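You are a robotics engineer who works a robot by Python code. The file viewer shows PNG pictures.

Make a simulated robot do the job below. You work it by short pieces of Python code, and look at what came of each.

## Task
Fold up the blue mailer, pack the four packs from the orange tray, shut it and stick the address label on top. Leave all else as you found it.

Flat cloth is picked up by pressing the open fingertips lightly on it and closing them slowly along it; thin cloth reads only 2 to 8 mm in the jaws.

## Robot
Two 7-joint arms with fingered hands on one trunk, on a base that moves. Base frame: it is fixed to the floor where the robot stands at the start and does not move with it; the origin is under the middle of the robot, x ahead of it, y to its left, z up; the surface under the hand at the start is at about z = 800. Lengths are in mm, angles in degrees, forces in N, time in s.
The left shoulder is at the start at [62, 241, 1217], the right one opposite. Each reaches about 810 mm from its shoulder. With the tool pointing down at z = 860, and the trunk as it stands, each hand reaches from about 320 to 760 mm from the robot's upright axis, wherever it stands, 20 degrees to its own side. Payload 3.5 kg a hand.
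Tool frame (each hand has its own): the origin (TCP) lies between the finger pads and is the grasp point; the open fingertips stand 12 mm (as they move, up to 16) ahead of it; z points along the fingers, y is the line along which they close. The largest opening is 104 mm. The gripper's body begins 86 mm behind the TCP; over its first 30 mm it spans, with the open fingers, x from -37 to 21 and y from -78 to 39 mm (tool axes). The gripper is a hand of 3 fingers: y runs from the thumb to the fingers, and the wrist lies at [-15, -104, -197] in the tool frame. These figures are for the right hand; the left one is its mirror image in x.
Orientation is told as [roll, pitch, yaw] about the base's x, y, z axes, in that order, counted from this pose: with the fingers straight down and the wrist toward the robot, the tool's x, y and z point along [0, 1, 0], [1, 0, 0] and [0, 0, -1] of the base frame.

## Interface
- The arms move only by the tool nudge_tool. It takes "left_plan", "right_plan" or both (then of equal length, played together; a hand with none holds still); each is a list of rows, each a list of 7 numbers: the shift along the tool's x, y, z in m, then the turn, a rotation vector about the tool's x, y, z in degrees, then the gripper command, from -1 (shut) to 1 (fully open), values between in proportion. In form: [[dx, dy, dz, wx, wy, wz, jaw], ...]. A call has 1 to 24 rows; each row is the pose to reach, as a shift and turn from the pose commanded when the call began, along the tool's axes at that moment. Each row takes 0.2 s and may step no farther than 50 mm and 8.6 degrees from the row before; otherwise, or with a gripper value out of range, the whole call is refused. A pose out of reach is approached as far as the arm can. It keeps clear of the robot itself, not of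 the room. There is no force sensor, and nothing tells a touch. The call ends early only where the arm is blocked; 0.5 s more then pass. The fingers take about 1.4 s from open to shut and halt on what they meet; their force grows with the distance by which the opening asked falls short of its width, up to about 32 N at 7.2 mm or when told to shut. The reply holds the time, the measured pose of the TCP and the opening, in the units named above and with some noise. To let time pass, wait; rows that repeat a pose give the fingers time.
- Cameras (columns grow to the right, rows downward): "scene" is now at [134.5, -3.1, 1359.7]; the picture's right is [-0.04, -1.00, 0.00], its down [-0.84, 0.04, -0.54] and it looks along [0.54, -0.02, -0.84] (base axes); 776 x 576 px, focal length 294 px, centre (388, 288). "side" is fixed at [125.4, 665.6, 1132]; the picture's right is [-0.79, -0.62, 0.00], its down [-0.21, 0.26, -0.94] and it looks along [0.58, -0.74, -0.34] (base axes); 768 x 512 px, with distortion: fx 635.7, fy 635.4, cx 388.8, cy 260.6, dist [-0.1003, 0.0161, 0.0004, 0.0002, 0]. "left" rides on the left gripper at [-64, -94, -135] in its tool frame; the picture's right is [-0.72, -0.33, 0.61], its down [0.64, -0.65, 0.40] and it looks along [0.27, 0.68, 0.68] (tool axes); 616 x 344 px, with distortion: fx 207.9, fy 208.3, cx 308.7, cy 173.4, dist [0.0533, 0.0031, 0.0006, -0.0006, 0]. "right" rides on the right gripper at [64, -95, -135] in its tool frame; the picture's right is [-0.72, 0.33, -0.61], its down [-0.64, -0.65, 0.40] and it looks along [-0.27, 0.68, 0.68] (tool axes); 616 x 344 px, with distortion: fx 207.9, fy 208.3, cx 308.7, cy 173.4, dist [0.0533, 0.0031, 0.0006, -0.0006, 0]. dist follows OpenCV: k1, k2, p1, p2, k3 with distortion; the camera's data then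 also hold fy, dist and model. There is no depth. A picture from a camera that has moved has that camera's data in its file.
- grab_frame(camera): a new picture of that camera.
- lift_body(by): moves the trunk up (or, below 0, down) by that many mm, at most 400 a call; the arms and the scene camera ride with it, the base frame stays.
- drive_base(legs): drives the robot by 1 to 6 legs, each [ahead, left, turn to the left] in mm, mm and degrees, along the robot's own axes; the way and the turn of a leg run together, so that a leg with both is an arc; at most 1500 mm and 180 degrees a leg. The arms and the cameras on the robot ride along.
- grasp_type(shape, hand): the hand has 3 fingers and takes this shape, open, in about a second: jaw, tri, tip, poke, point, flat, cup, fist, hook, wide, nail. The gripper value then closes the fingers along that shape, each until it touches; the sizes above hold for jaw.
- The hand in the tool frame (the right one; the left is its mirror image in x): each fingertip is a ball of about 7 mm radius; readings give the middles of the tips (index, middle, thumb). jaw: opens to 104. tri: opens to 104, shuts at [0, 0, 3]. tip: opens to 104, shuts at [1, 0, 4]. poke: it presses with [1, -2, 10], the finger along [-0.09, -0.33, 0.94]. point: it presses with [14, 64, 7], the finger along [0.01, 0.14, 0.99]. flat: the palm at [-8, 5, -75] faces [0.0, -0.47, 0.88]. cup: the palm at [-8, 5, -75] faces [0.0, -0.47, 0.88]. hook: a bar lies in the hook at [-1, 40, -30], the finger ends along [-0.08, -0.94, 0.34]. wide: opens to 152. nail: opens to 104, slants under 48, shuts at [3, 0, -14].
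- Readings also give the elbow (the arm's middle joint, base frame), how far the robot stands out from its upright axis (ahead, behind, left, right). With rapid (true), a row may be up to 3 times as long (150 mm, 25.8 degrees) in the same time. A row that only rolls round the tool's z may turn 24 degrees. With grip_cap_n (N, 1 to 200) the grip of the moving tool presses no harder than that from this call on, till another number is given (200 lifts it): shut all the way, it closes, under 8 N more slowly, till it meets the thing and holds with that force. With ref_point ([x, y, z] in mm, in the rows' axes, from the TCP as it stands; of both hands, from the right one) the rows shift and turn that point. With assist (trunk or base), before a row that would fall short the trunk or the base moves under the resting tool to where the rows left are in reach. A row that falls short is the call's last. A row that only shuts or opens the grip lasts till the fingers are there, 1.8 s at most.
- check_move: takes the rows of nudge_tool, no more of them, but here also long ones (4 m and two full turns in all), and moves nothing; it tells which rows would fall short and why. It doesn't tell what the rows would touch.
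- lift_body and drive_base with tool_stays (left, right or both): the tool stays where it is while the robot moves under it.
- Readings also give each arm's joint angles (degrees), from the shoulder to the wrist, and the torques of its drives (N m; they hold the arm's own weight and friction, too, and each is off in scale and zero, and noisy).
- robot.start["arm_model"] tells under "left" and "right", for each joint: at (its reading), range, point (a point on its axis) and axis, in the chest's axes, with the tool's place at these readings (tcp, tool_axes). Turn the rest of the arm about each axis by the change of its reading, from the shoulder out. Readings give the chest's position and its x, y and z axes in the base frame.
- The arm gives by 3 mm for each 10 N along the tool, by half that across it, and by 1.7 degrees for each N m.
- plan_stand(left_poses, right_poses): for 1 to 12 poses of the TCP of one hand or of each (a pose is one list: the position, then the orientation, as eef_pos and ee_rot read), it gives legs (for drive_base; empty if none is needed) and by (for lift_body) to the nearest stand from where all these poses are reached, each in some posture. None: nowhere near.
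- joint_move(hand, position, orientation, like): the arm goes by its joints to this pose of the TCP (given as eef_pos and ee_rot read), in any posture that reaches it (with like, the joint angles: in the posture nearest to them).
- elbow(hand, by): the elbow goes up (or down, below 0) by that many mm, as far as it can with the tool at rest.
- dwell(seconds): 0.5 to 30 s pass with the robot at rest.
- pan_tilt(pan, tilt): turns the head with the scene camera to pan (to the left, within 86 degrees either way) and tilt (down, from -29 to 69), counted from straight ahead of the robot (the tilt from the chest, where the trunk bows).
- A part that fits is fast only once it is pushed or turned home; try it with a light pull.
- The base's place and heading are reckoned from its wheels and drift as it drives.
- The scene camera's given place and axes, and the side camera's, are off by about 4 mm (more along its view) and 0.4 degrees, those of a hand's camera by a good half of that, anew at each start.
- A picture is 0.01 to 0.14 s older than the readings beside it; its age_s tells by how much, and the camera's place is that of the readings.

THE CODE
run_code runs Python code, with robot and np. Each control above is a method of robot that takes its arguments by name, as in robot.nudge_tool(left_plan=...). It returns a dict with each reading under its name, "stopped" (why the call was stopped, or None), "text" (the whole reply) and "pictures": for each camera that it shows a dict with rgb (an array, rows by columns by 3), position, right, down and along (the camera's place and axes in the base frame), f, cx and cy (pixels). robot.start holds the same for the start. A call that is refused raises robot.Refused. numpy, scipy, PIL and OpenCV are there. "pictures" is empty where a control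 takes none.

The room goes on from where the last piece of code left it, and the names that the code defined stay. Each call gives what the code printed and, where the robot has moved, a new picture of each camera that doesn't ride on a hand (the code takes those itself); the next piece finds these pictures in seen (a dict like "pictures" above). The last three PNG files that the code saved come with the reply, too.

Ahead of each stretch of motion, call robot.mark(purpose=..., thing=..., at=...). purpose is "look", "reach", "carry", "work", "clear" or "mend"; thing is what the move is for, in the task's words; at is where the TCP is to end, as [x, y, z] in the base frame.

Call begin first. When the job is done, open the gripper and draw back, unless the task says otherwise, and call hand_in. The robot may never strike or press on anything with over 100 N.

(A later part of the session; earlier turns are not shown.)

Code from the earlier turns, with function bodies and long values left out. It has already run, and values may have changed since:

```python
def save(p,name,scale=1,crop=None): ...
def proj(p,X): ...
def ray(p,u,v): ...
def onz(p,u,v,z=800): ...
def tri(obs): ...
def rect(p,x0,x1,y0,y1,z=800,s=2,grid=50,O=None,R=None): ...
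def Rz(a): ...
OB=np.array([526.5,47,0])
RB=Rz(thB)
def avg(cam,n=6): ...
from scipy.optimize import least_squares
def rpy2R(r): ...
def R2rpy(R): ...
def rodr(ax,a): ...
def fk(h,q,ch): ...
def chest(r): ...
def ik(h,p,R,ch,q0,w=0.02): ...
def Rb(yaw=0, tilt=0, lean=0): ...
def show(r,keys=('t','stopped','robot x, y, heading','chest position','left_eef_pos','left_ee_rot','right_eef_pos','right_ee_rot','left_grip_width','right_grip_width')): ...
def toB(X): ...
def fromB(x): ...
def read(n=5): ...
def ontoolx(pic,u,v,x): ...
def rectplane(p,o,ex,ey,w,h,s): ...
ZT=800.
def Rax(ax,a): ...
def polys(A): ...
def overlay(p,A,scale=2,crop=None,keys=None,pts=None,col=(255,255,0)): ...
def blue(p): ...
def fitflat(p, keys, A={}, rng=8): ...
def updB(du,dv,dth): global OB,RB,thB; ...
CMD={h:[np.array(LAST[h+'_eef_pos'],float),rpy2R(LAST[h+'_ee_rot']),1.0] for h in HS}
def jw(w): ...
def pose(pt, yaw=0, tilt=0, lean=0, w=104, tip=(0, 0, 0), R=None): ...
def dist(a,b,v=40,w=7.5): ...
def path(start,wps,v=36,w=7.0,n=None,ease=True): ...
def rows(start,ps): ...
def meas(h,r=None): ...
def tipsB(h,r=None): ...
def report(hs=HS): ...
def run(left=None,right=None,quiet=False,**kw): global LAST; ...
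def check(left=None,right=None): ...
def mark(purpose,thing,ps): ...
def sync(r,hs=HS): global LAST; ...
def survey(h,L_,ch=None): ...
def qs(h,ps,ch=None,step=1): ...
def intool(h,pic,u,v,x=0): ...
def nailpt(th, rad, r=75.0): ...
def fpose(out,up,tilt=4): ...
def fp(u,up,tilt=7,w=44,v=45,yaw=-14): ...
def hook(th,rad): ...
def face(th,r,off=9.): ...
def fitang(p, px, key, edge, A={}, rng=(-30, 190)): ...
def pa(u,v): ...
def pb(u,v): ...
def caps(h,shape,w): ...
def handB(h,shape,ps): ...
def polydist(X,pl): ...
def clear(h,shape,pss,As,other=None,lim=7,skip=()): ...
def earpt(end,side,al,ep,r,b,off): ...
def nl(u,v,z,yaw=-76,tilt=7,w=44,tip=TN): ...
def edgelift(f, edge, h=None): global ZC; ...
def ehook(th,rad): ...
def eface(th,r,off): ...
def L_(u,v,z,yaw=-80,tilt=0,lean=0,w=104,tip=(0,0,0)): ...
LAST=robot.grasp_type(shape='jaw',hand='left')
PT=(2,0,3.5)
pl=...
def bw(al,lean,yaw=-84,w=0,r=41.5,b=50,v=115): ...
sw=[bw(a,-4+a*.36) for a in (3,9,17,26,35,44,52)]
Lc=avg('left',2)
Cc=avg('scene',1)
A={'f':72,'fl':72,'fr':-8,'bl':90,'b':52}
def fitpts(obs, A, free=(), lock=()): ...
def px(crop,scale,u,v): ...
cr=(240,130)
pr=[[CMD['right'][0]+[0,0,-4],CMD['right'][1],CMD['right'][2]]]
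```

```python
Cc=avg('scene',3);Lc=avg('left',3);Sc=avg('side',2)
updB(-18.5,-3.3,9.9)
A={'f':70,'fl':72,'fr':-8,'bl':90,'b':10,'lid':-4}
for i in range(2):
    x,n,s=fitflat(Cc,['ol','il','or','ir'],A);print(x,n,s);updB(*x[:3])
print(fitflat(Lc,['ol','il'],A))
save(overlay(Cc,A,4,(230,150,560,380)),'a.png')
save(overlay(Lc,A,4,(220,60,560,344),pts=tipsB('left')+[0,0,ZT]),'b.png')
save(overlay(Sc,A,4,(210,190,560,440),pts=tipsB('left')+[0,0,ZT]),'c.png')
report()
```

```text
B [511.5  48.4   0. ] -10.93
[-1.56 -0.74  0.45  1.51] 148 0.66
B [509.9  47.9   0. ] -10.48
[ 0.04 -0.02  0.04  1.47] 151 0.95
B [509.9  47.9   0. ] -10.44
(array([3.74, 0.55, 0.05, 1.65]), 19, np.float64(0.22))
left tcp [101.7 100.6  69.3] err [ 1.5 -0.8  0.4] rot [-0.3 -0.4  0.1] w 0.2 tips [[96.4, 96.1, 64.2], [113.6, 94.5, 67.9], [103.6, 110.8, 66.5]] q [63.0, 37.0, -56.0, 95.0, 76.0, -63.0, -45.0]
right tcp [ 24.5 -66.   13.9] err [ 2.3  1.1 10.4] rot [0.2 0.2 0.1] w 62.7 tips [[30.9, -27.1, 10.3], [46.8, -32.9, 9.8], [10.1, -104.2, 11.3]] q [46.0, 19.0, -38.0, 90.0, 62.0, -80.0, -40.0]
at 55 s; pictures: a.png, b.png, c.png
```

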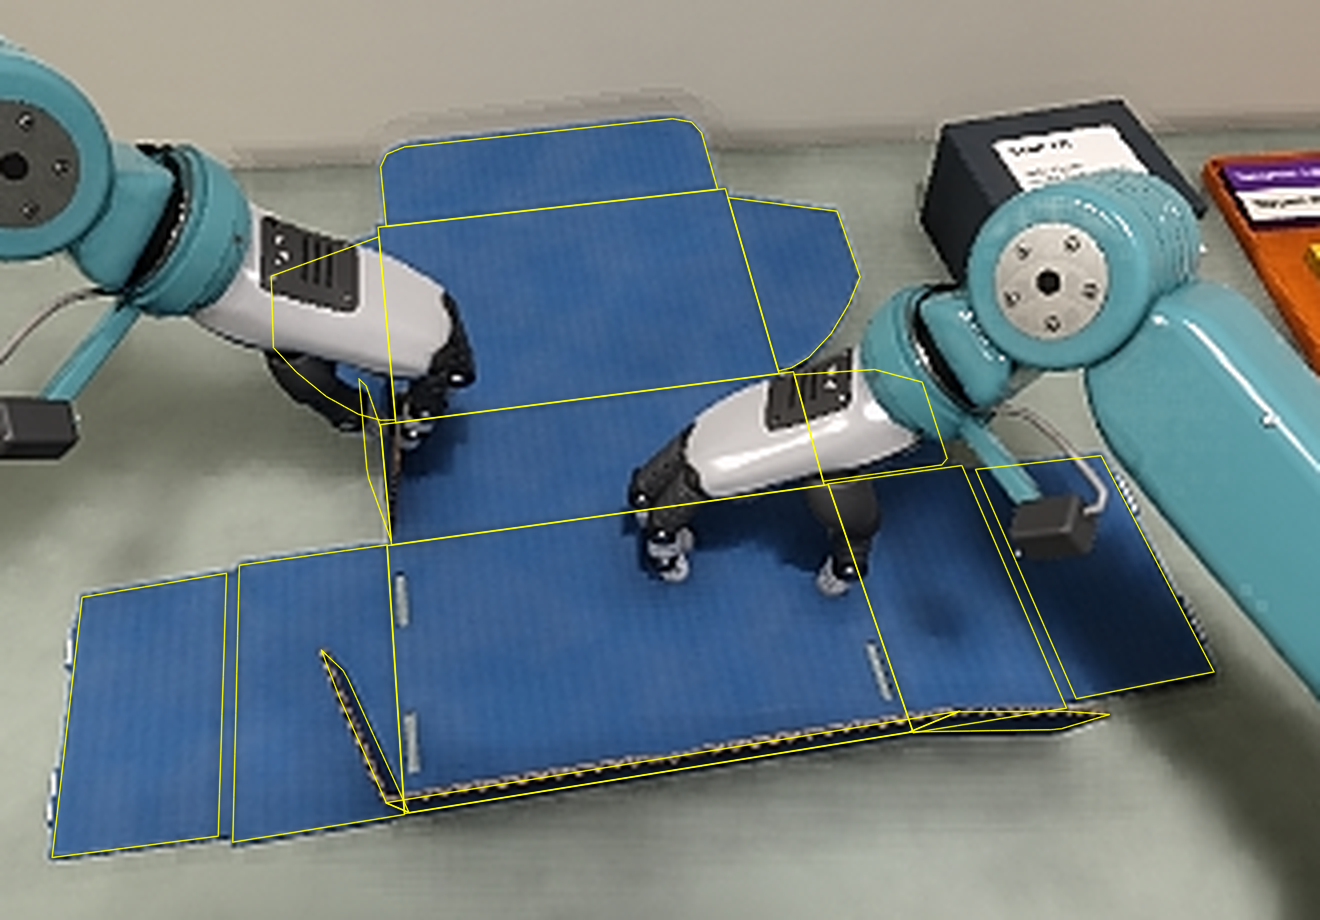

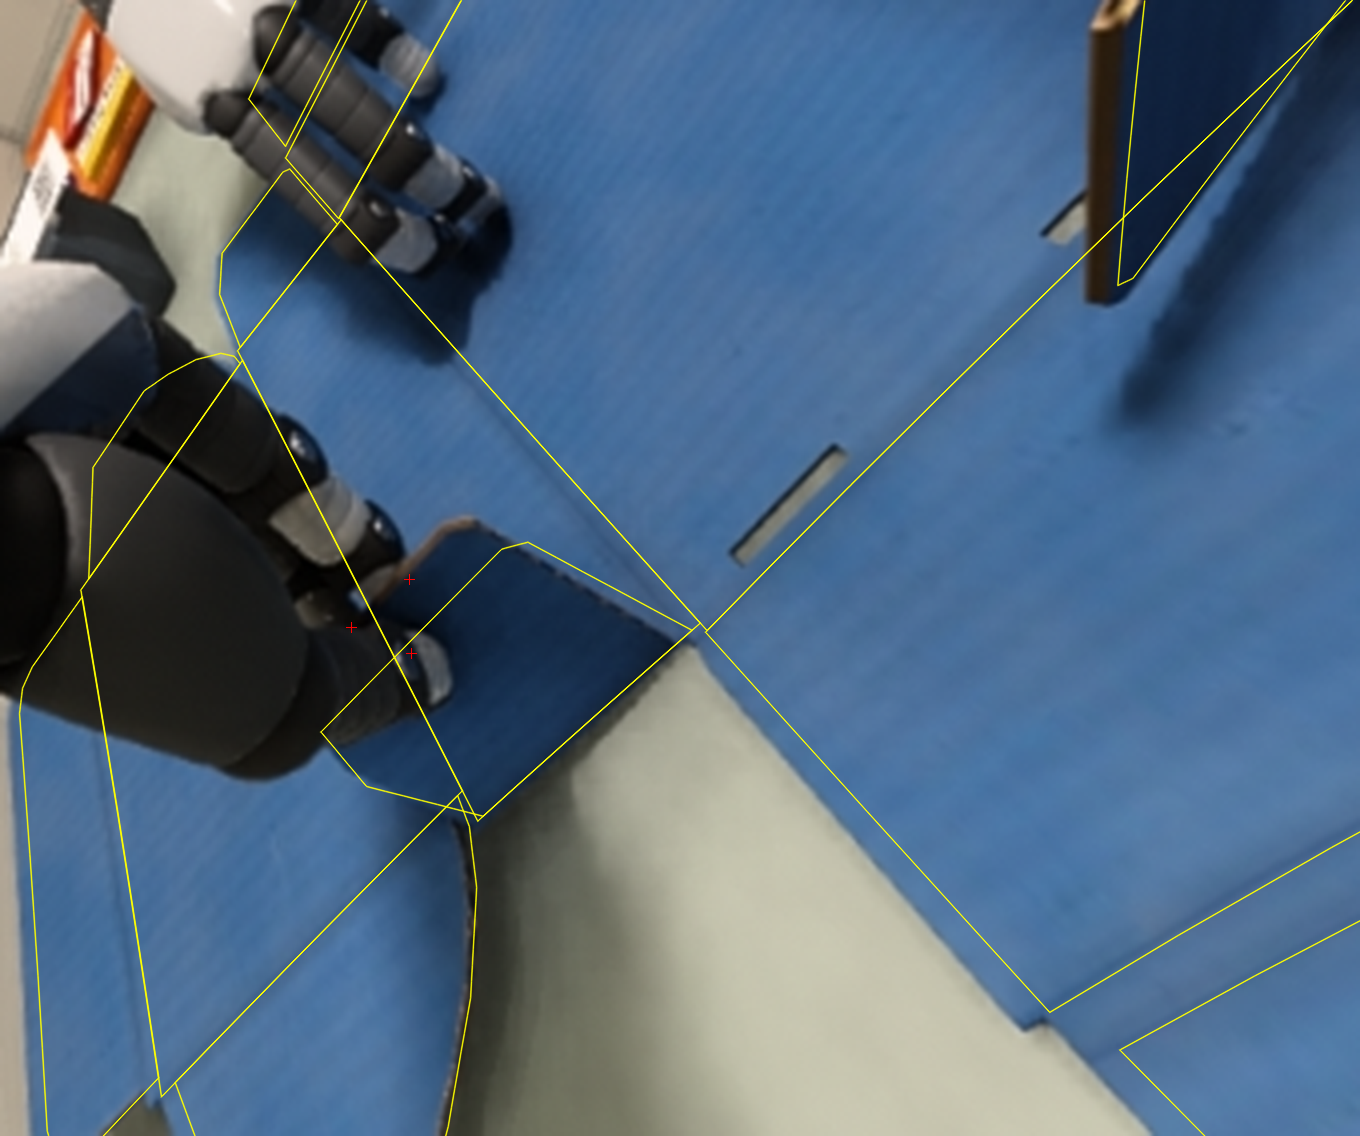

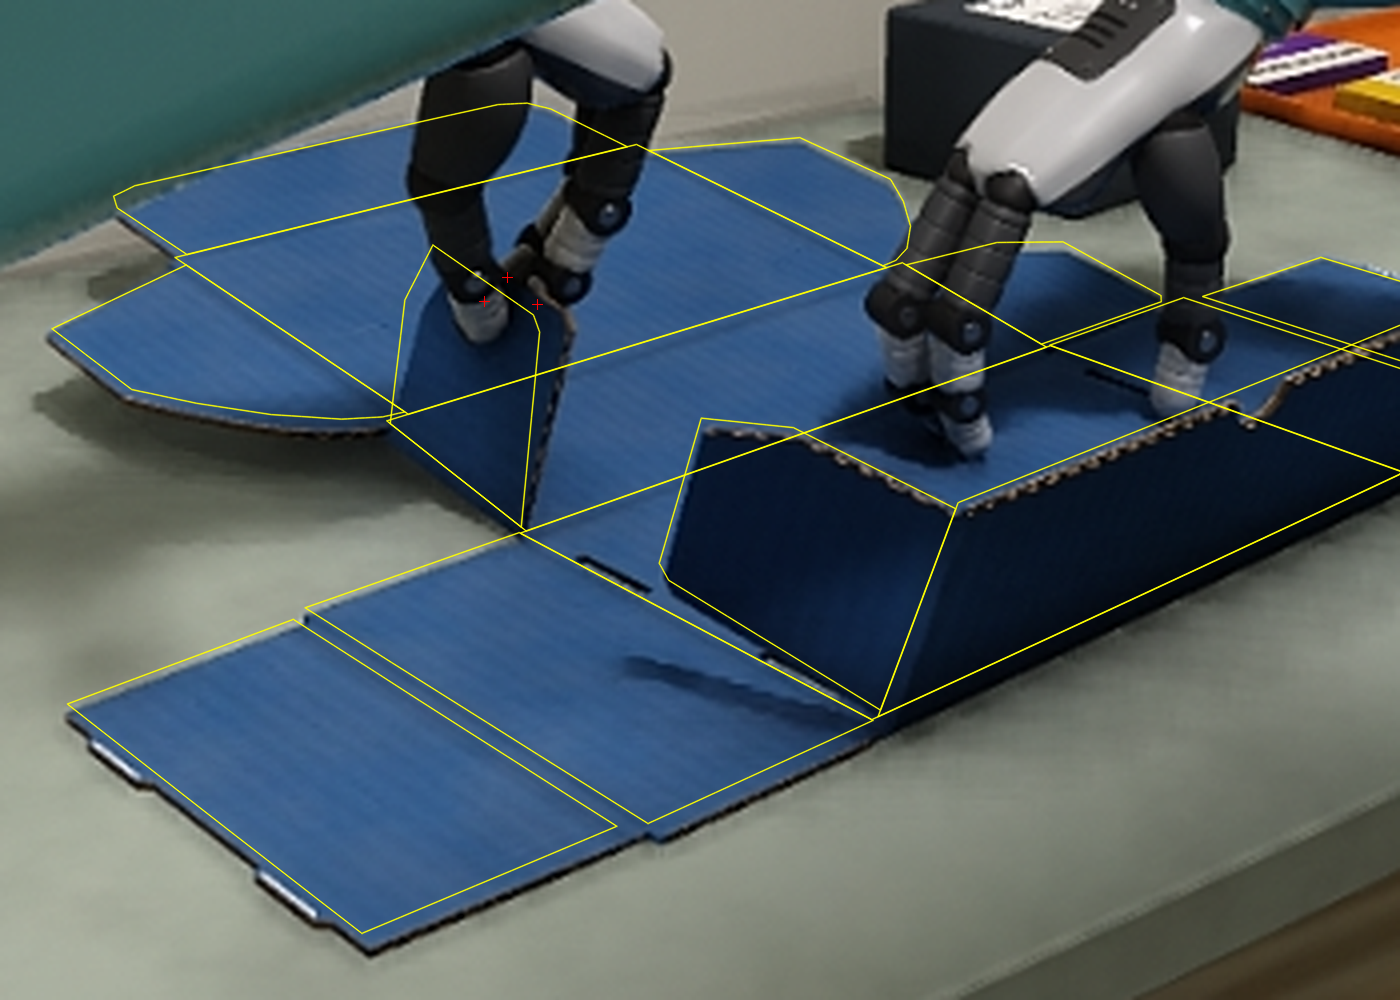

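```python
OFFL=np.array([2.0,0.0,0.0])
def bw(al,lean,yaw=-90,w=0,r=46,b=46,v=117.5,uc=78.5):
    a=np.radians(al);return L_(uc+r*np.cos(a)-b*np.sin(a),v,2.5+r*np.sin(a)+b*np.cos(a),yaw,0,lean,w,PT)
for ln in (-10,-15,-20,-25):
    survey('left',[(ln,bw(0,ln)),(ln,bw(10,ln+10))])
for ln in (30,38,45,52):
    print('lean',ln);clear('left','jaw',[bw(70,ln),bw(88,ln)],[{**A,'b':70},{**A,'b':88}],('right','jaw',CMD['right']),skip=['bl'],lim=15);survey('left',[(ln,bw(88,ln))])
clear('right','jaw',[CMD['right']],{**A,'b':90,'lid':0},lim=25)
```

```text
left -10 [ 70.  25. -53.  61.  91. -81. -53.] 0.0 0.0 elbow [-71. 364. 236.] wrist [170. 222. 244.]
left -10 [ 66.  32. -55.  79.  86. -72. -47.] 0.0 0.0 elbow [-86. 402. 229.] wrist [127. 222. 256.]
left -15 [ 72.  21. -52.  52.  92. -85. -55.] 0.0 0.0 elbow [-65. 345. 242.] wrist [187. 222. 239.]
left -15 [ 68.  29. -54.  72.  89. -76. -48.] 0.0 0.0 elbow [-79. 388. 232.] wrist [144. 222. 255.]
left -20 [ 74.  16. -51.  40.  93. -89. -58.] 0.0 0.0 elbow [-58. 320. 252.] wrist [203. 222. 233.]
left -20 [ 69.  26. -53.  65.  91. -80. -50.] 0.0 0.0 elbow [-73. 373. 235.] wrist [162. 222. 251.]
left -25 [ 79.   9. -48.  20.  90. -94. -66.] 0.1 0.0 elbow [-50. 278. 277.] wrist [219. 222. 225.]
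left -25 [ 71.  23. -53.  57.  93. -85. -52.] 0.0 0.0 elbow [-67. 356. 240.] wrist [178. 222. 246.]
lean 30
left 30 [ 44.  46. -53. 124.  43. -58. -26.] 0.0 0.0 elbow [-164.  476.  184.] wrist [-57. 222. 230.]
lean 38
left 38 [ 37.  45. -51. 128.  31. -57. -27.] 0.0 0.0 elbow [-184.  477.  167.] wrist [-81. 222. 216.]
lean 45
1 fl:thumbbase 11
left 45 [ 31.  44. -48. 130.  21. -54. -29.] 0.0 0.0 elbow [-206.  476.  150.] wrist [-100.  222.  201.]
lean 52
1 fl:thumbbase 4
left 52 [ 23.  41. -45. 131.  11. -51. -33.] 0.0 0.0 elbow [-233.  472.  132.] wrist [-118.  222.  184.]
0 floor:thumbtip -8, b:middle 13, lid:palm 15, dr:wrist 23, or:thumbtip 6, table:indextip -7
at 55 s; pictures: none, as the robot has not moved
```

```python
pl=path(CMD['left'],[bw(0,-20)],v=12,w=6)
mark('mend','back left ear of the blue mailer',pl)
check(pl+[bw(20,0)])
run(pl,quiet=True)
Lc=avg('left',1);im=overlay(Lc,{**A,'b':0},4,(220,120,460,320),keys=['bl','b'],pts=tipsB('left')+[0,0,ZT])
report(['left'])
sw=[bw(0,-20)]+[bw(a,-20+a*.92) for a in (3,9,16,24,32,40,48)]
mark('work','back wall of the blue mailer',bw(86,44))
run(sw,grip_cap_n=8); print(LAST['left_joint torques'])
Lc=avg('left',2);Cc=avg('scene',1)
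A['b']=48
save(np.hstack([im,overlay(Lc,A,4,(220,120,460,320),keys=['bl','b'],pts=tipsB('left')+[0,0,ZT])]),'a.png')
save(overlay(Cc,A,4,(230,110,560,380)),'b.png')
```

```text
left 8 ['every row is in reach']
["left joints allow a turn about the tool's z of: [0.0, -160.0]"]
left tcp [122.1 116.5  54.8] err [ 0.3 -1.   2.3] rot [-0.4 -0.1 -0.2] w 0.2 tips [[114.9, 112.3, 53.1], [131.4, 111.3, 46.6], [118.9, 127.6, 51.4]] q [75.0, 17.0, -55.0, 40.0, 96.0, -88.0, -59.0]
["left joints allow a turn about the tool's z of: [200.0, -150.0]"]
t 58.6
left tcp [ 73.8 118.5  68.8] err [ 3.9  1.  -1. ] rot [-0.2 -0.2  0.2] w 0.2 tips [[70.3, 114.0, 62.2], [85.5, 114.3, 69.0], [76.3, 127.7, 66.4]] q [57.0, 45.0, -58.0, 113.0, 59.0, -57.0, -30.0]
right tcp [ 24.  -66.1  14. ] err [ 1.8  1.  10.5] rot [0.6 0.2 0.3] w 63.0 tips [[30.3, -27.1, 10.7], [45.8, -33.7, 10.9], [9.4, -106.1, 10.0]] q [46.0, 19.0, -38.0, 90.0, 62.0, -80.0, -40.0]
[8.95, 0.86, 7.3, 6.09, 0.95, 1.27, 0.2]
at 59 s; pictures: scene, side, a.png, b.png
```

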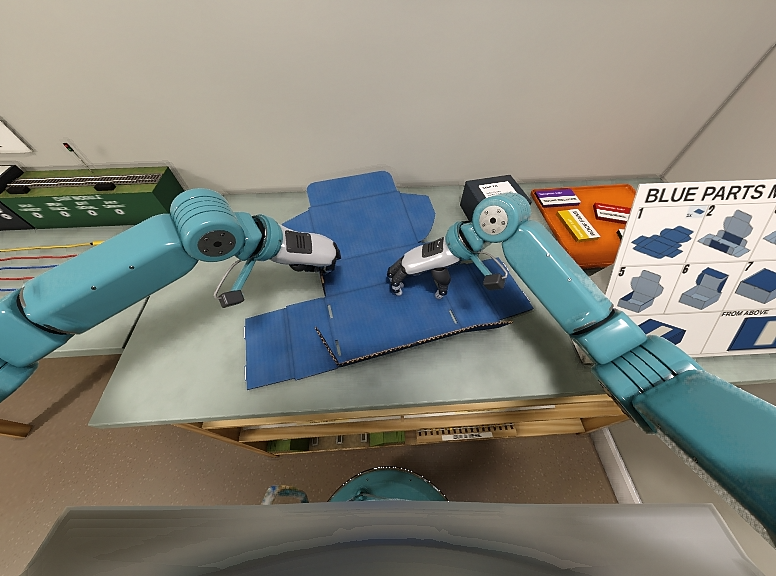

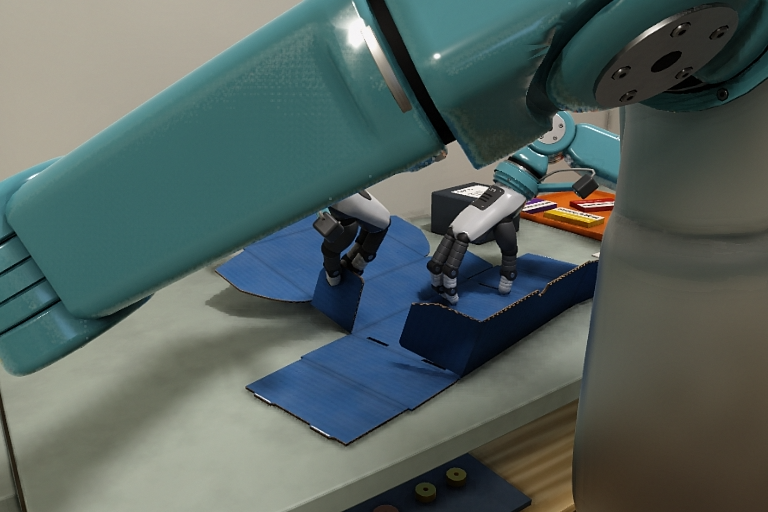

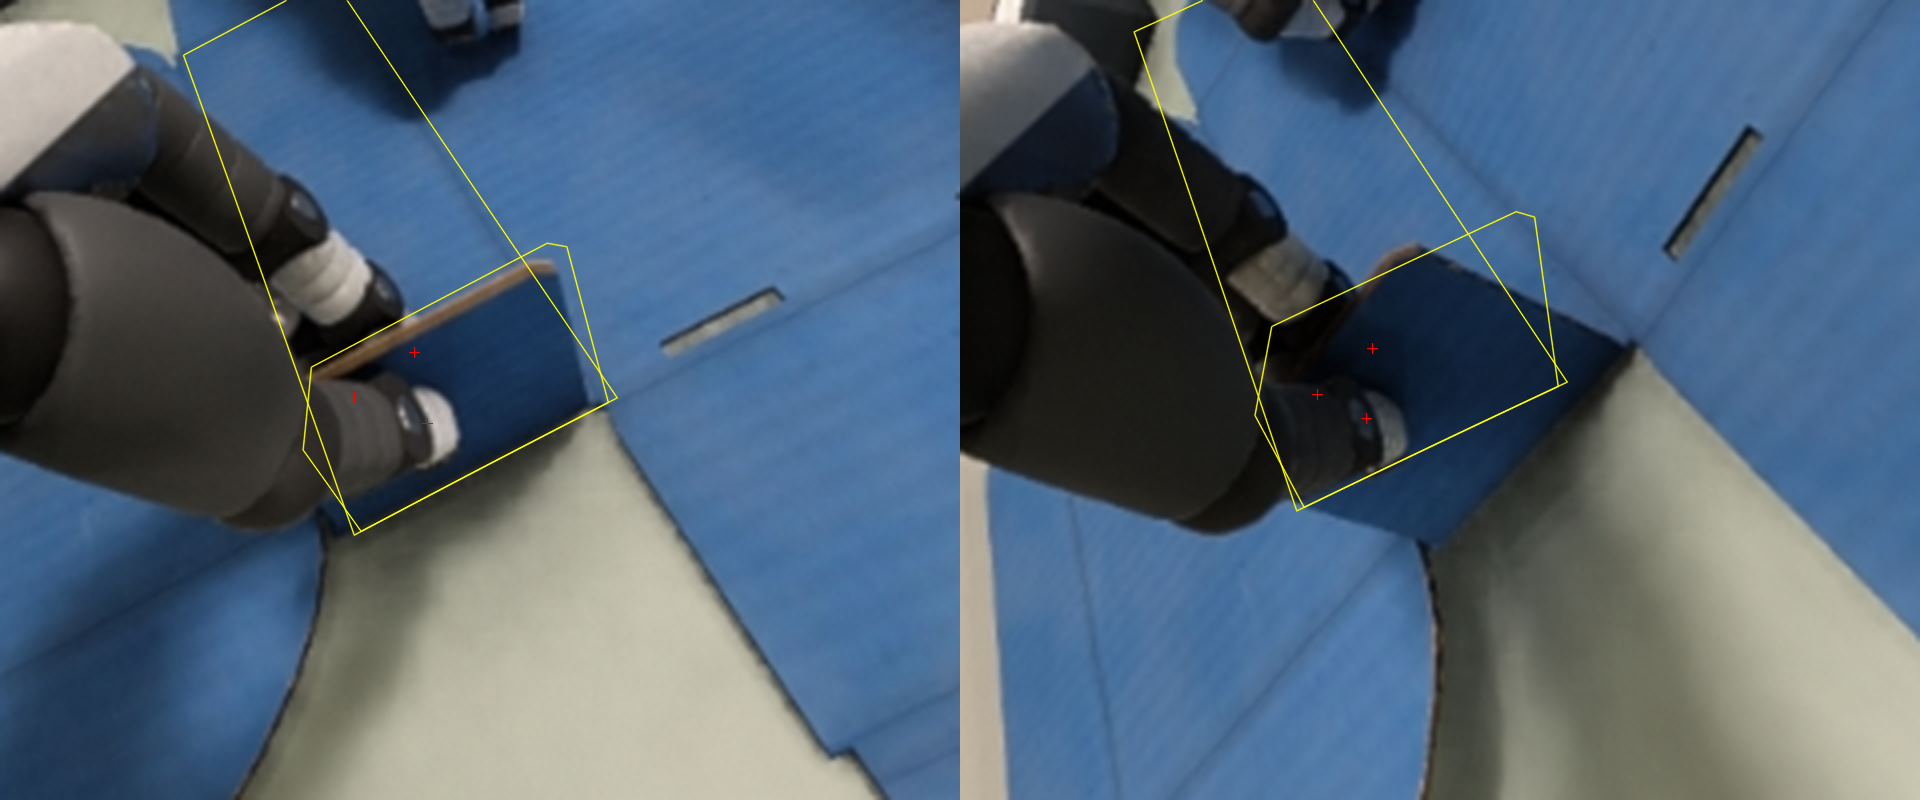

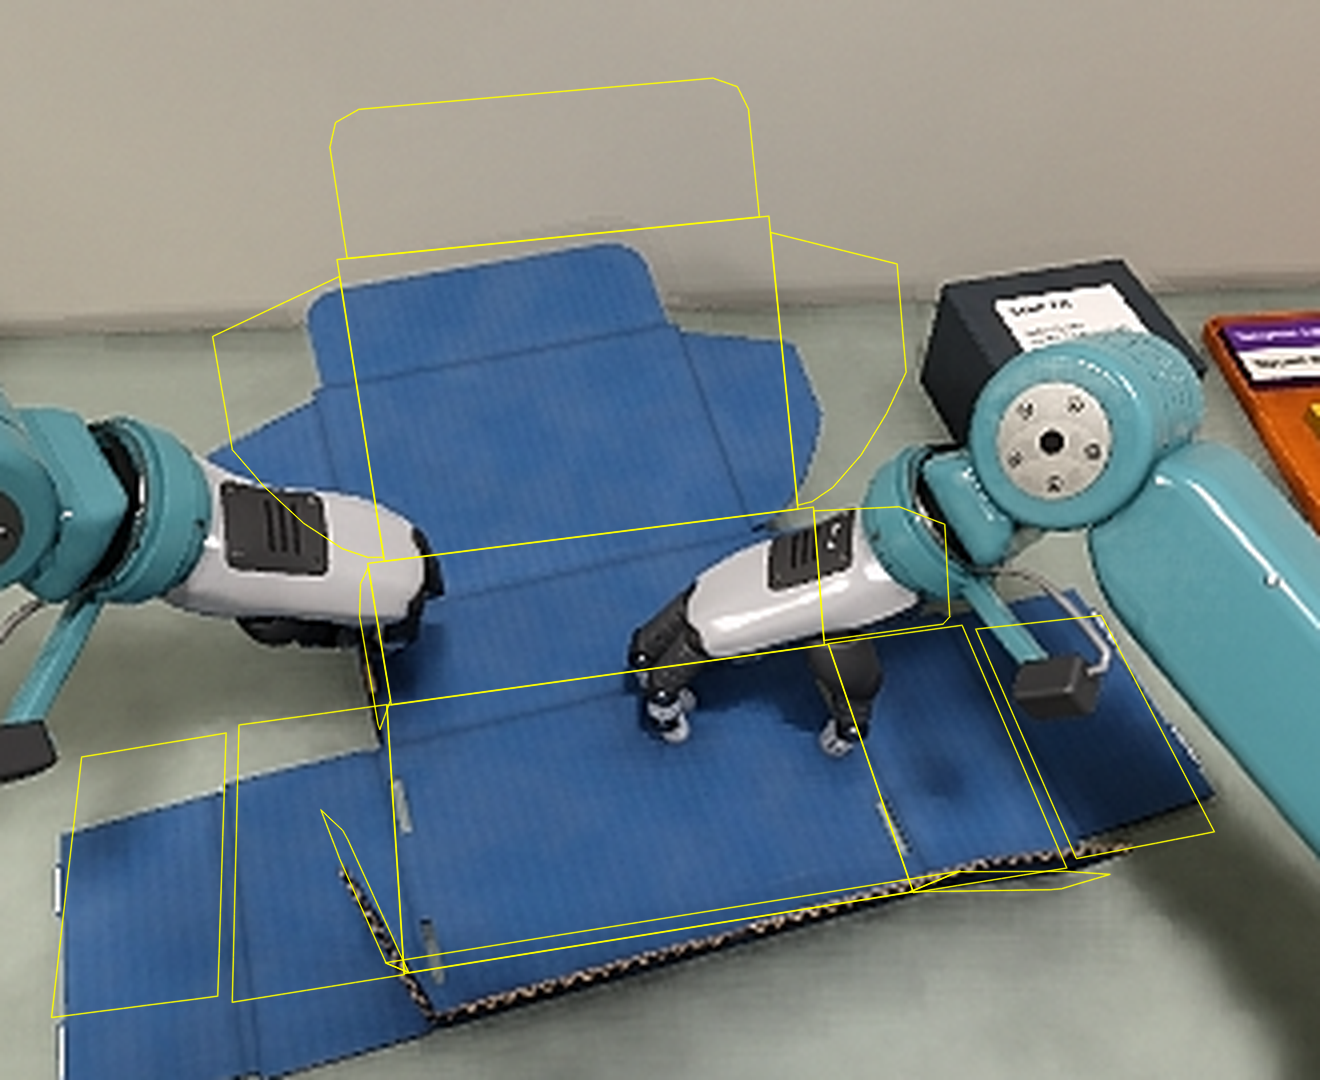

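```python
A['b']=0;A['lid']=0
hold=lambda z:pose((2,-22,z),76,0,w=104)
pl=[bw(a,-20+a*.92) for a in (46,41,34,26,18,10,4,0,0)]
p0_,R0_,j0_=CMD['right']
pr=[[p0_+[0,0,8],R0_,j0_],[p0_+[0,0,20],R0_,j0_],[p0_+[0,0,26],R0_,jw(72)]];pr+=path(pr[-1],[hold(26)],n=6)
clear('right','jaw',[hold(13)],{**A,'b':90},('left','jaw',bw(88,45)),lim=18);clear('right','jaw',[hold(13)],{**A,'b':60},('left','jaw',bw(60,35)),lim=18)
check(pl,pr)
mark('mend','blue mailer',pr)
run(pl,pr)
Cc=avg('scene',3);Lc=avg('left',2)
print(fitflat(Cc,['ol','il','or','ir','dr','tuck'],A,rng=14))
save(overlay(Cc,A,4,(230,150,560,380)),'a.png')
save(overlay(Lc,A,4,(220,60,560,344),pts=tipsB('left')+[0,0,ZT]),'b.png')
```

```text
0 floor:middletip -0, table:middletip 2
0 floor:middletip -0, table:middletip 2
left 9 ['every row is in reach']
right 9 ['every row is in reach']
["left joints allow a turn about the tool's z of: [0.0, -160.0]", "right joints allow a turn about the tool's z of: [120.0, -140.0]"]
t 60.9
left tcp [123.4 114.2  57.5] err [ 1.6 -3.3  5. ] rot [-0.5 -0.2 -0.2] w 0.2 tips [[115.7, 110.5, 55.2], [132.5, 109.4, 49.9], [121.7, 122.8, 55.8]] q [76.0, 18.0, -56.0, 41.0, 98.0, -88.0, -58.0]
right tcp [  3.1 -21.7  28.2] err [1.1 0.3 2.2] rot [-0.1  0.  -0.3] w 98.0 tips [[11.1, 35.6, 24.4], [28.0, 33.2, 24.3], [-11.9, -79.1, 26.1]] q [47.0, 16.0, -41.0, 94.0, 61.0, -83.0, -37.0]
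(array([ 6.61, -1.15,  1.95,  1.33]), 183, np.float64(5.34))
at 62 s; pictures: scene, side, a.png, b.png
```

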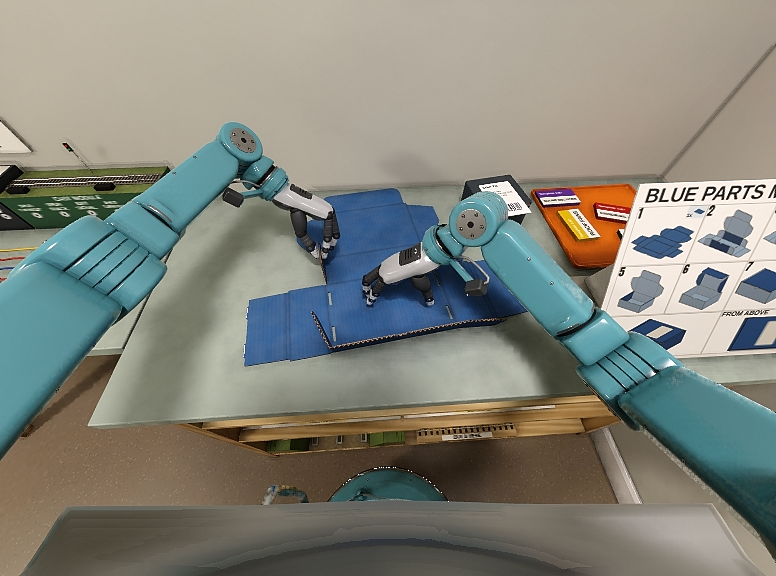

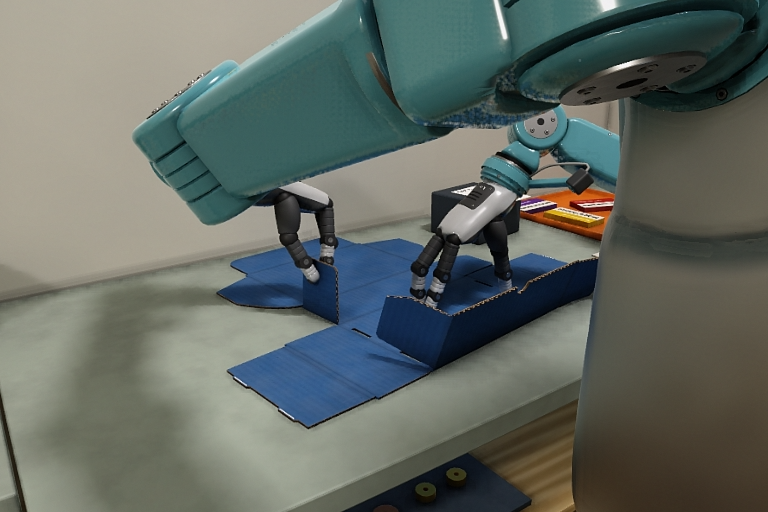

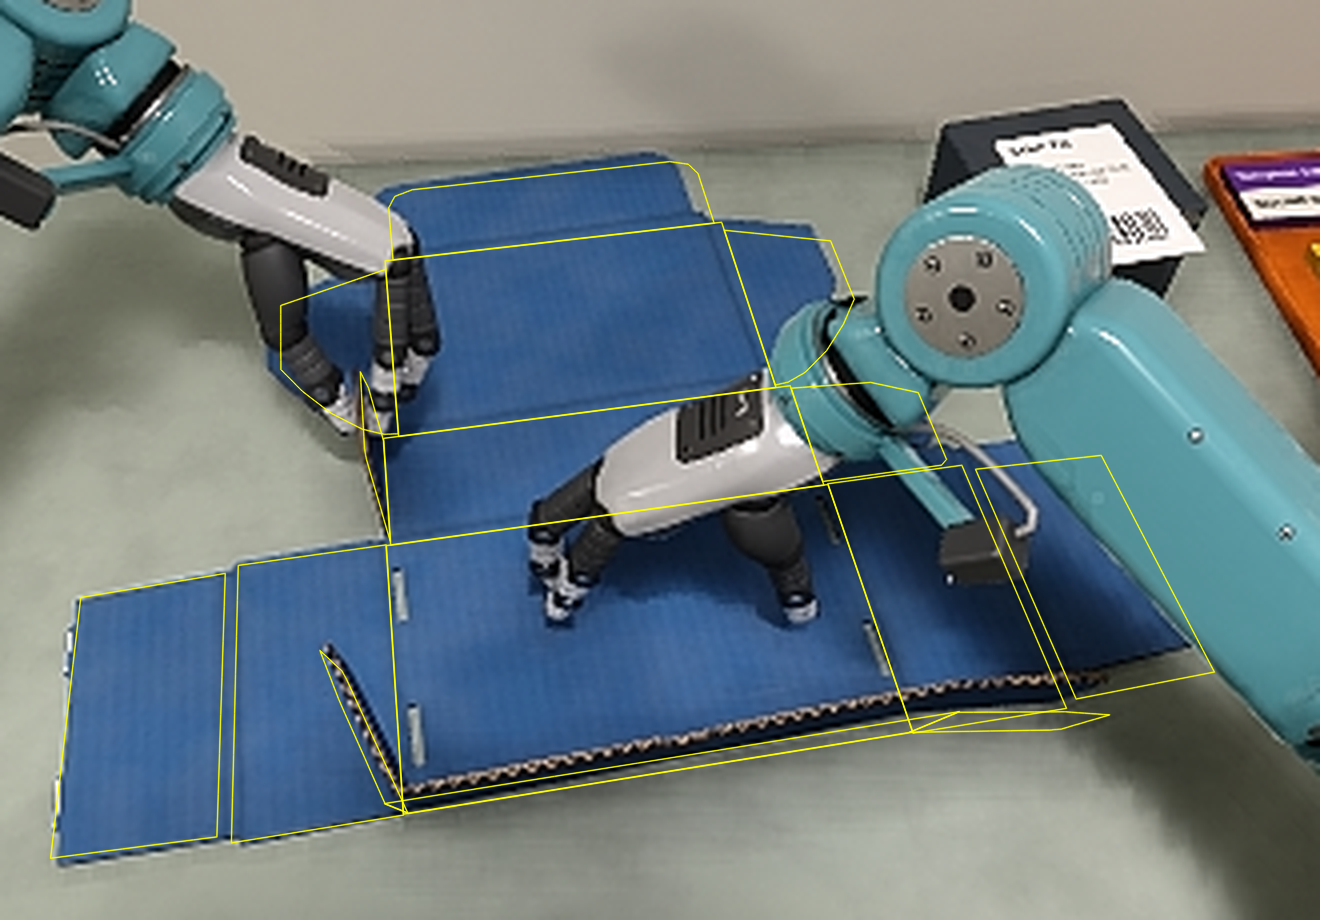

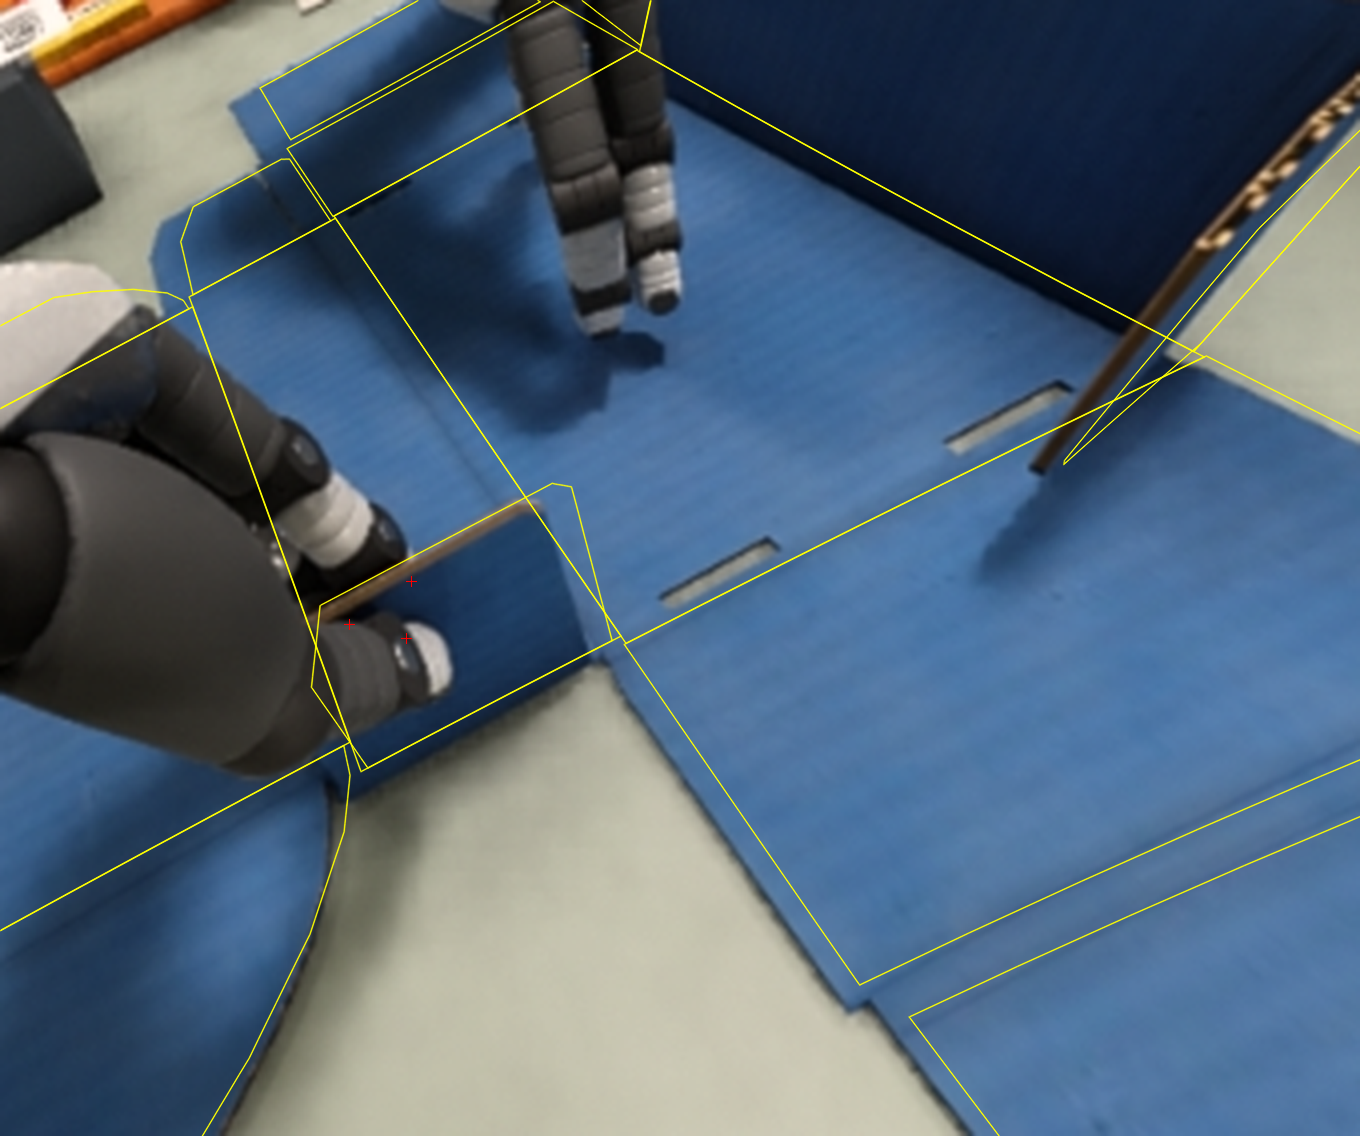

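```python
pr=[pose((8,-22,z),77,0,w=104) for z in (17,9,1.5)]
pl=[[CMD['left'][0]+RB@np.array([0,0,dz]),CMD['left'][1],-1] for dz in (1.5,3,4)]
mark('work','floor of the blue mailer',pr)
run(pl,pr)
Cc=avg('scene',3);Lc=avg('left',2)
for i in range(3):
    x,n,s=fitflat(Cc,['ol','il','or','ir','dr','tuck'],A,rng=12 if i<2 else 7);print(x,n,s);updB(*x[:3])
print(fitflat(Lc,['ol','il'],A))
save(overlay(Cc,A,4,(230,150,560,380)),'a.png')
save(overlay(Lc,A,4,(220,60,560,344),pts=tipsB('left')+[0,0,ZT]),'b.png')
report(); print(toB(CMD['left'][0]+CMD['left'][1]@PT),R2rpy(RB.T@CMD['left'][1]))
```

```text
["left joints allow a turn about the tool's z of: [0.0, -160.0]", "right joints allow a turn about the tool's z of: [110.0, -130.0]"]
t 62.7
left tcp [124.4 117.2  57.8] err [ 2.6 -0.3  1.3] rot [-0.1 -0.4  0. ] w 0.2 tips [[116.7, 113.5, 55.5], [133.5, 112.4, 50.2], [122.7, 125.8, 56.2]] q [76.0, 18.0, -56.0, 41.0, 97.0, -88.0, -58.0]
right tcp [ 10.8 -21.3  11.4] err [2.8 0.7 9.9] rot [ 1.7 -0.8 -0.2] w 96.5 tips [[17.8, 36.2, 9.5], [35.1, 31.6, 10.5], [-1.7, -79.7, 8.6]] q [46.0, 15.0, -41.0, 90.0, 62.0, -80.0, -42.0]
[ 5.55 -0.5   1.42  1.11] 165 4.31
B [515.3  46.4   0. ] -9.02
[ 2.54 -0.2   0.69  1.38] 219 2.28
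B [517.7  45.8   0. ] -8.33
[0.02 0.1  0.02 1.29] 209 0.94
B [517.8  45.9   0. ] -8.31
(array([ 4.23, -1.51,  0.13,  1.47]), 33, np.float64(0.22))
left tcp [120.6 113.3  57.8] err [ 2.6 -0.4  1.3] rot [-0.1 -0.4  0. ] w 0.2 tips [[112.8, 109.9, 55.5], [129.5, 108.2, 50.2], [119.2, 122.0, 56.2]] q [76.0, 18.0, -56.0, 41.0, 97.0, -88.0, -58.0]
right tcp [  2.  -20.9  11.4] err [2.9 0.6 9.9] rot [ 1.6 -0.9 -0.2] w 96.5 tips [[11.0, 36.4, 9.5], [28.1, 31.1, 10.5], [-12.7, -78.8, 8.6]] q [46.0, 15.0, -41.0, 90.0, 62.0, -80.0, -42.0]
[118.69753437 113.70326148 852.5       ] [-20.     0.   -92.13]
at 63 s; pictures: scene, side, a.png, b.png
```

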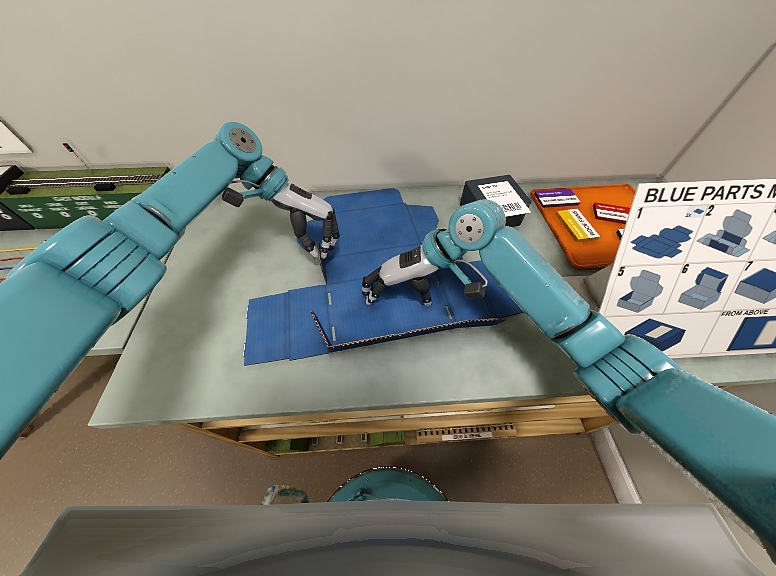

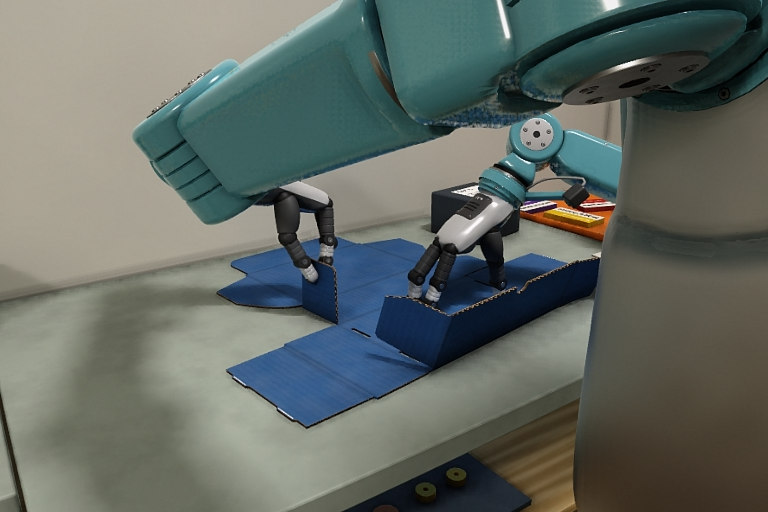

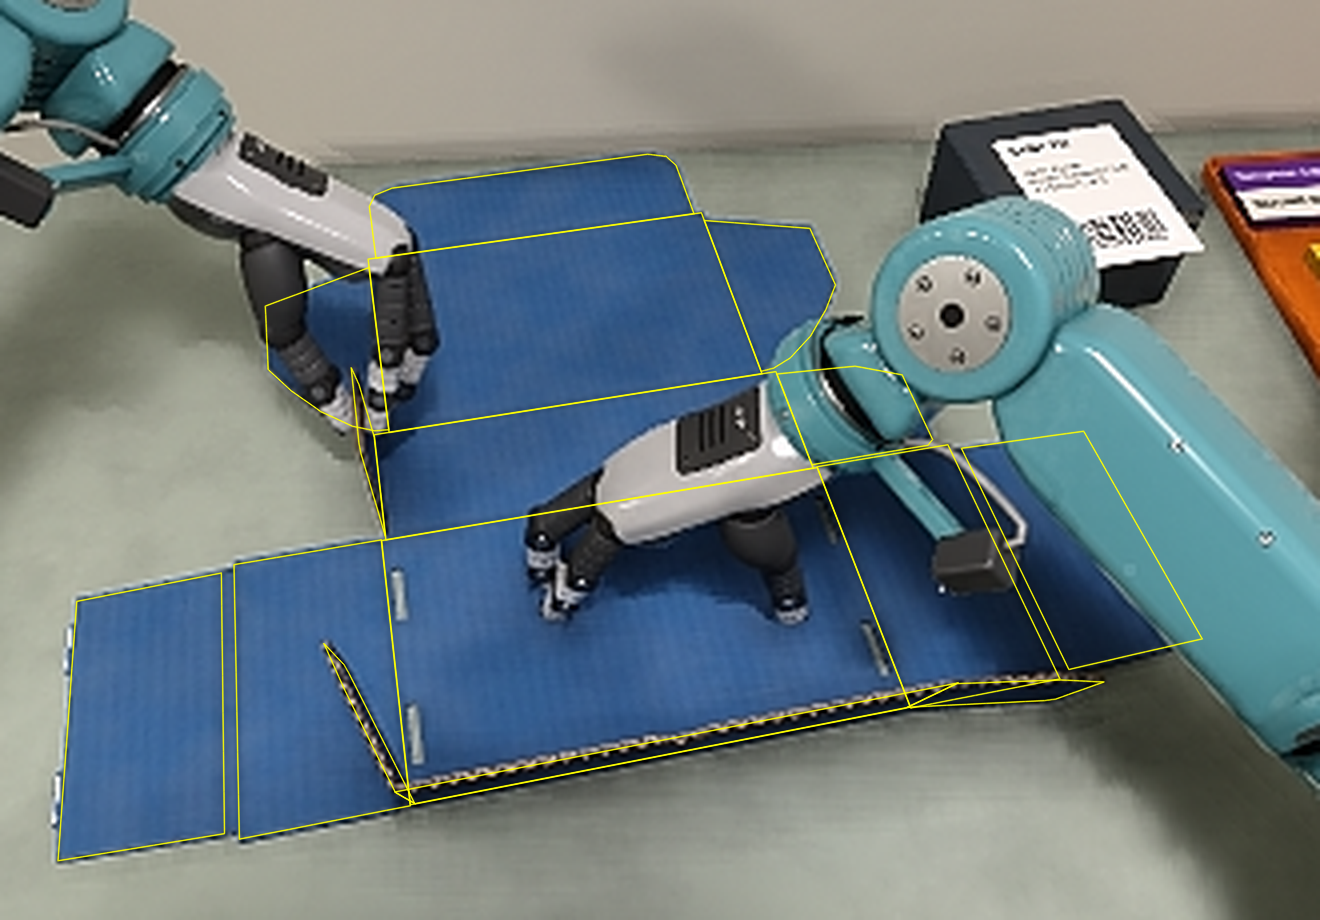

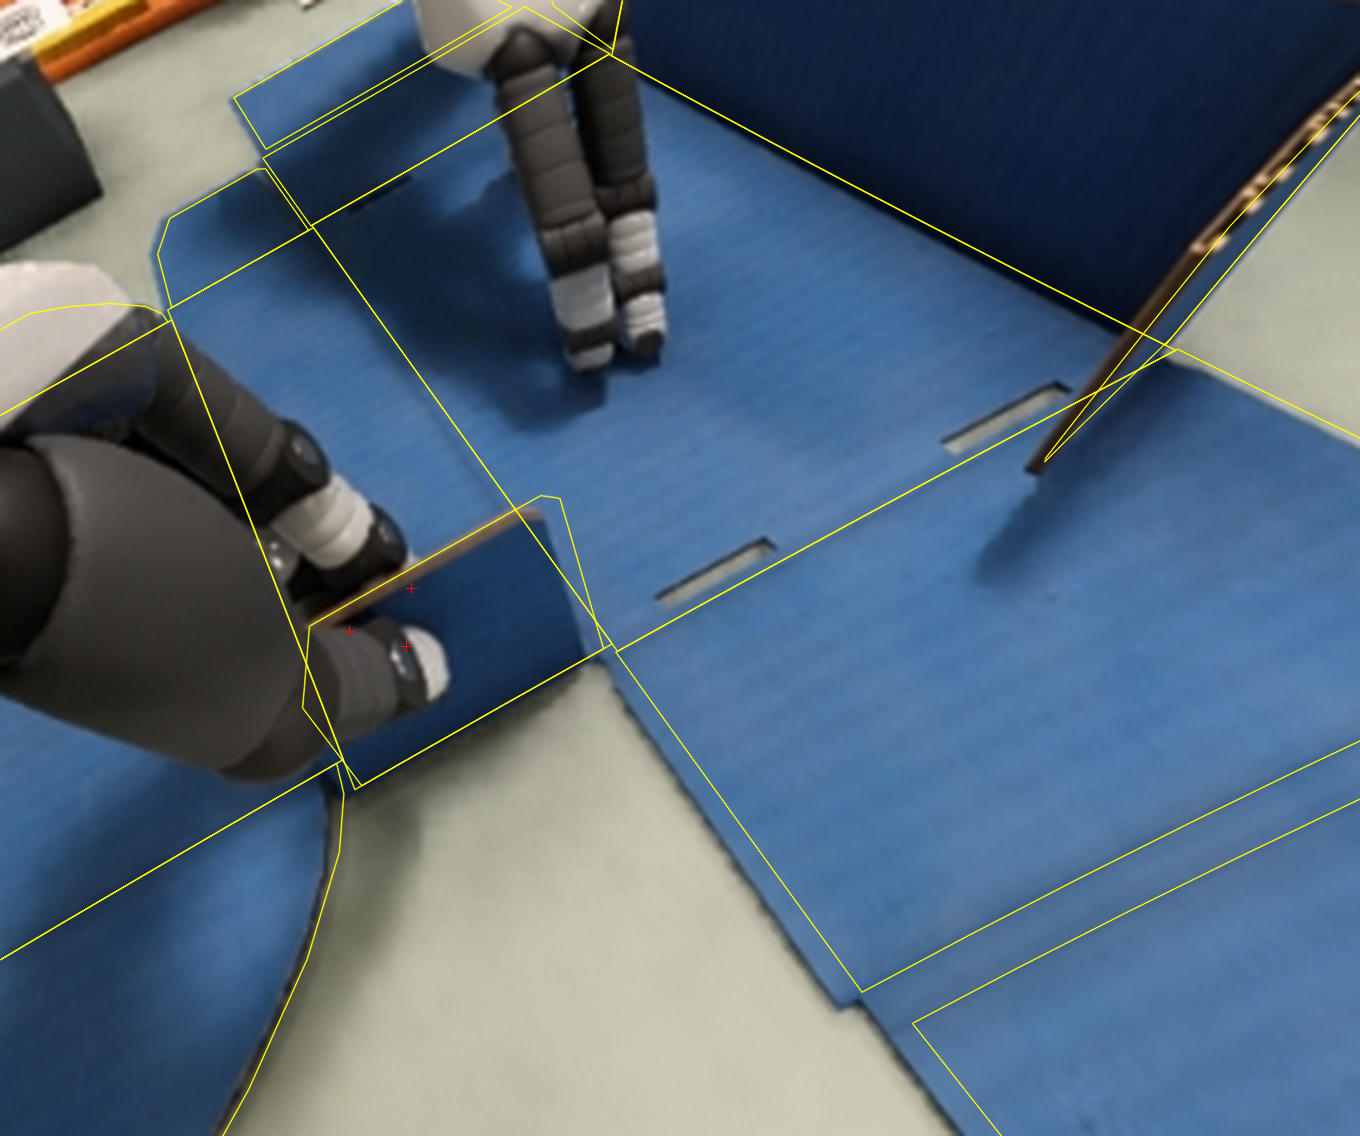

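```python
def bw(al,lean,yaw=-91,w=0,r=42.3,b=50.8,v=114,uc=78.7):
    a=np.radians(al);return L_(uc+r*np.cos(a)-b*np.sin(a),v,2.3+r*np.sin(a)+b*np.cos(a),yaw,0,lean,w,PT)
p0_,R0_,j0_=CMD['right']; pr=[[p0_,RB@Rax([1,0,0],1.3)@RB.T@R0_,j0_]]
sw=[bw(0,-20)]+[bw(a,-20+a) for a in (2,5,9,14,20,26,32,38)]
mark('work','back wall of the blue mailer',bw(86,44))
run(sw,pr,grip_cap_n=200); print(LAST['left_joint torques'])
Lc=avg('left',2);Cc=avg('scene',1)
A['b']=38
save(overlay(Lc,A,4,(220,120,460,320),keys=['bl','b'],pts=tipsB('left')+[0,0,ZT]),'a.png')
save(overlay(Cc,A,4,(230,110,560,380)),'b.png')
```

```text
["left joints allow a turn about the tool's z of: [170.0, -150.0]", "right joints allow a turn about the tool's z of: [110.0, -130.0]"]
t 65.8
left tcp [ 78.5 115.4  71.6] err [2.7 1.4 0.5] rot [-0.4 -0.6  0.4] w 0.2 tips [[74.0, 111.5, 65.7], [90.2, 111.1, 71.5], [78.5, 122.9, 69.2]] q [61.0, 44.0, -59.0, 107.0, 67.0, -58.0, -32.0]
right tcp [  1.2 -19.7  12.2] err [ 2.1  1.8 10.7] rot [ 0.1 -0.4  0.3] w 95.1 tips [[9.7, 37.6, 10.0], [28.4, 37.7, 11.2], [-14.3, -77.7, 9.9]] q [47.0, 15.0, -41.0, 90.0, 62.0, -80.0, -43.0]
[9.79, 0.79, 7.1, 4.92, 1.21, 0.75, 0.11]
at 66 s; pictures: scene, side, a.png, b.png
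```

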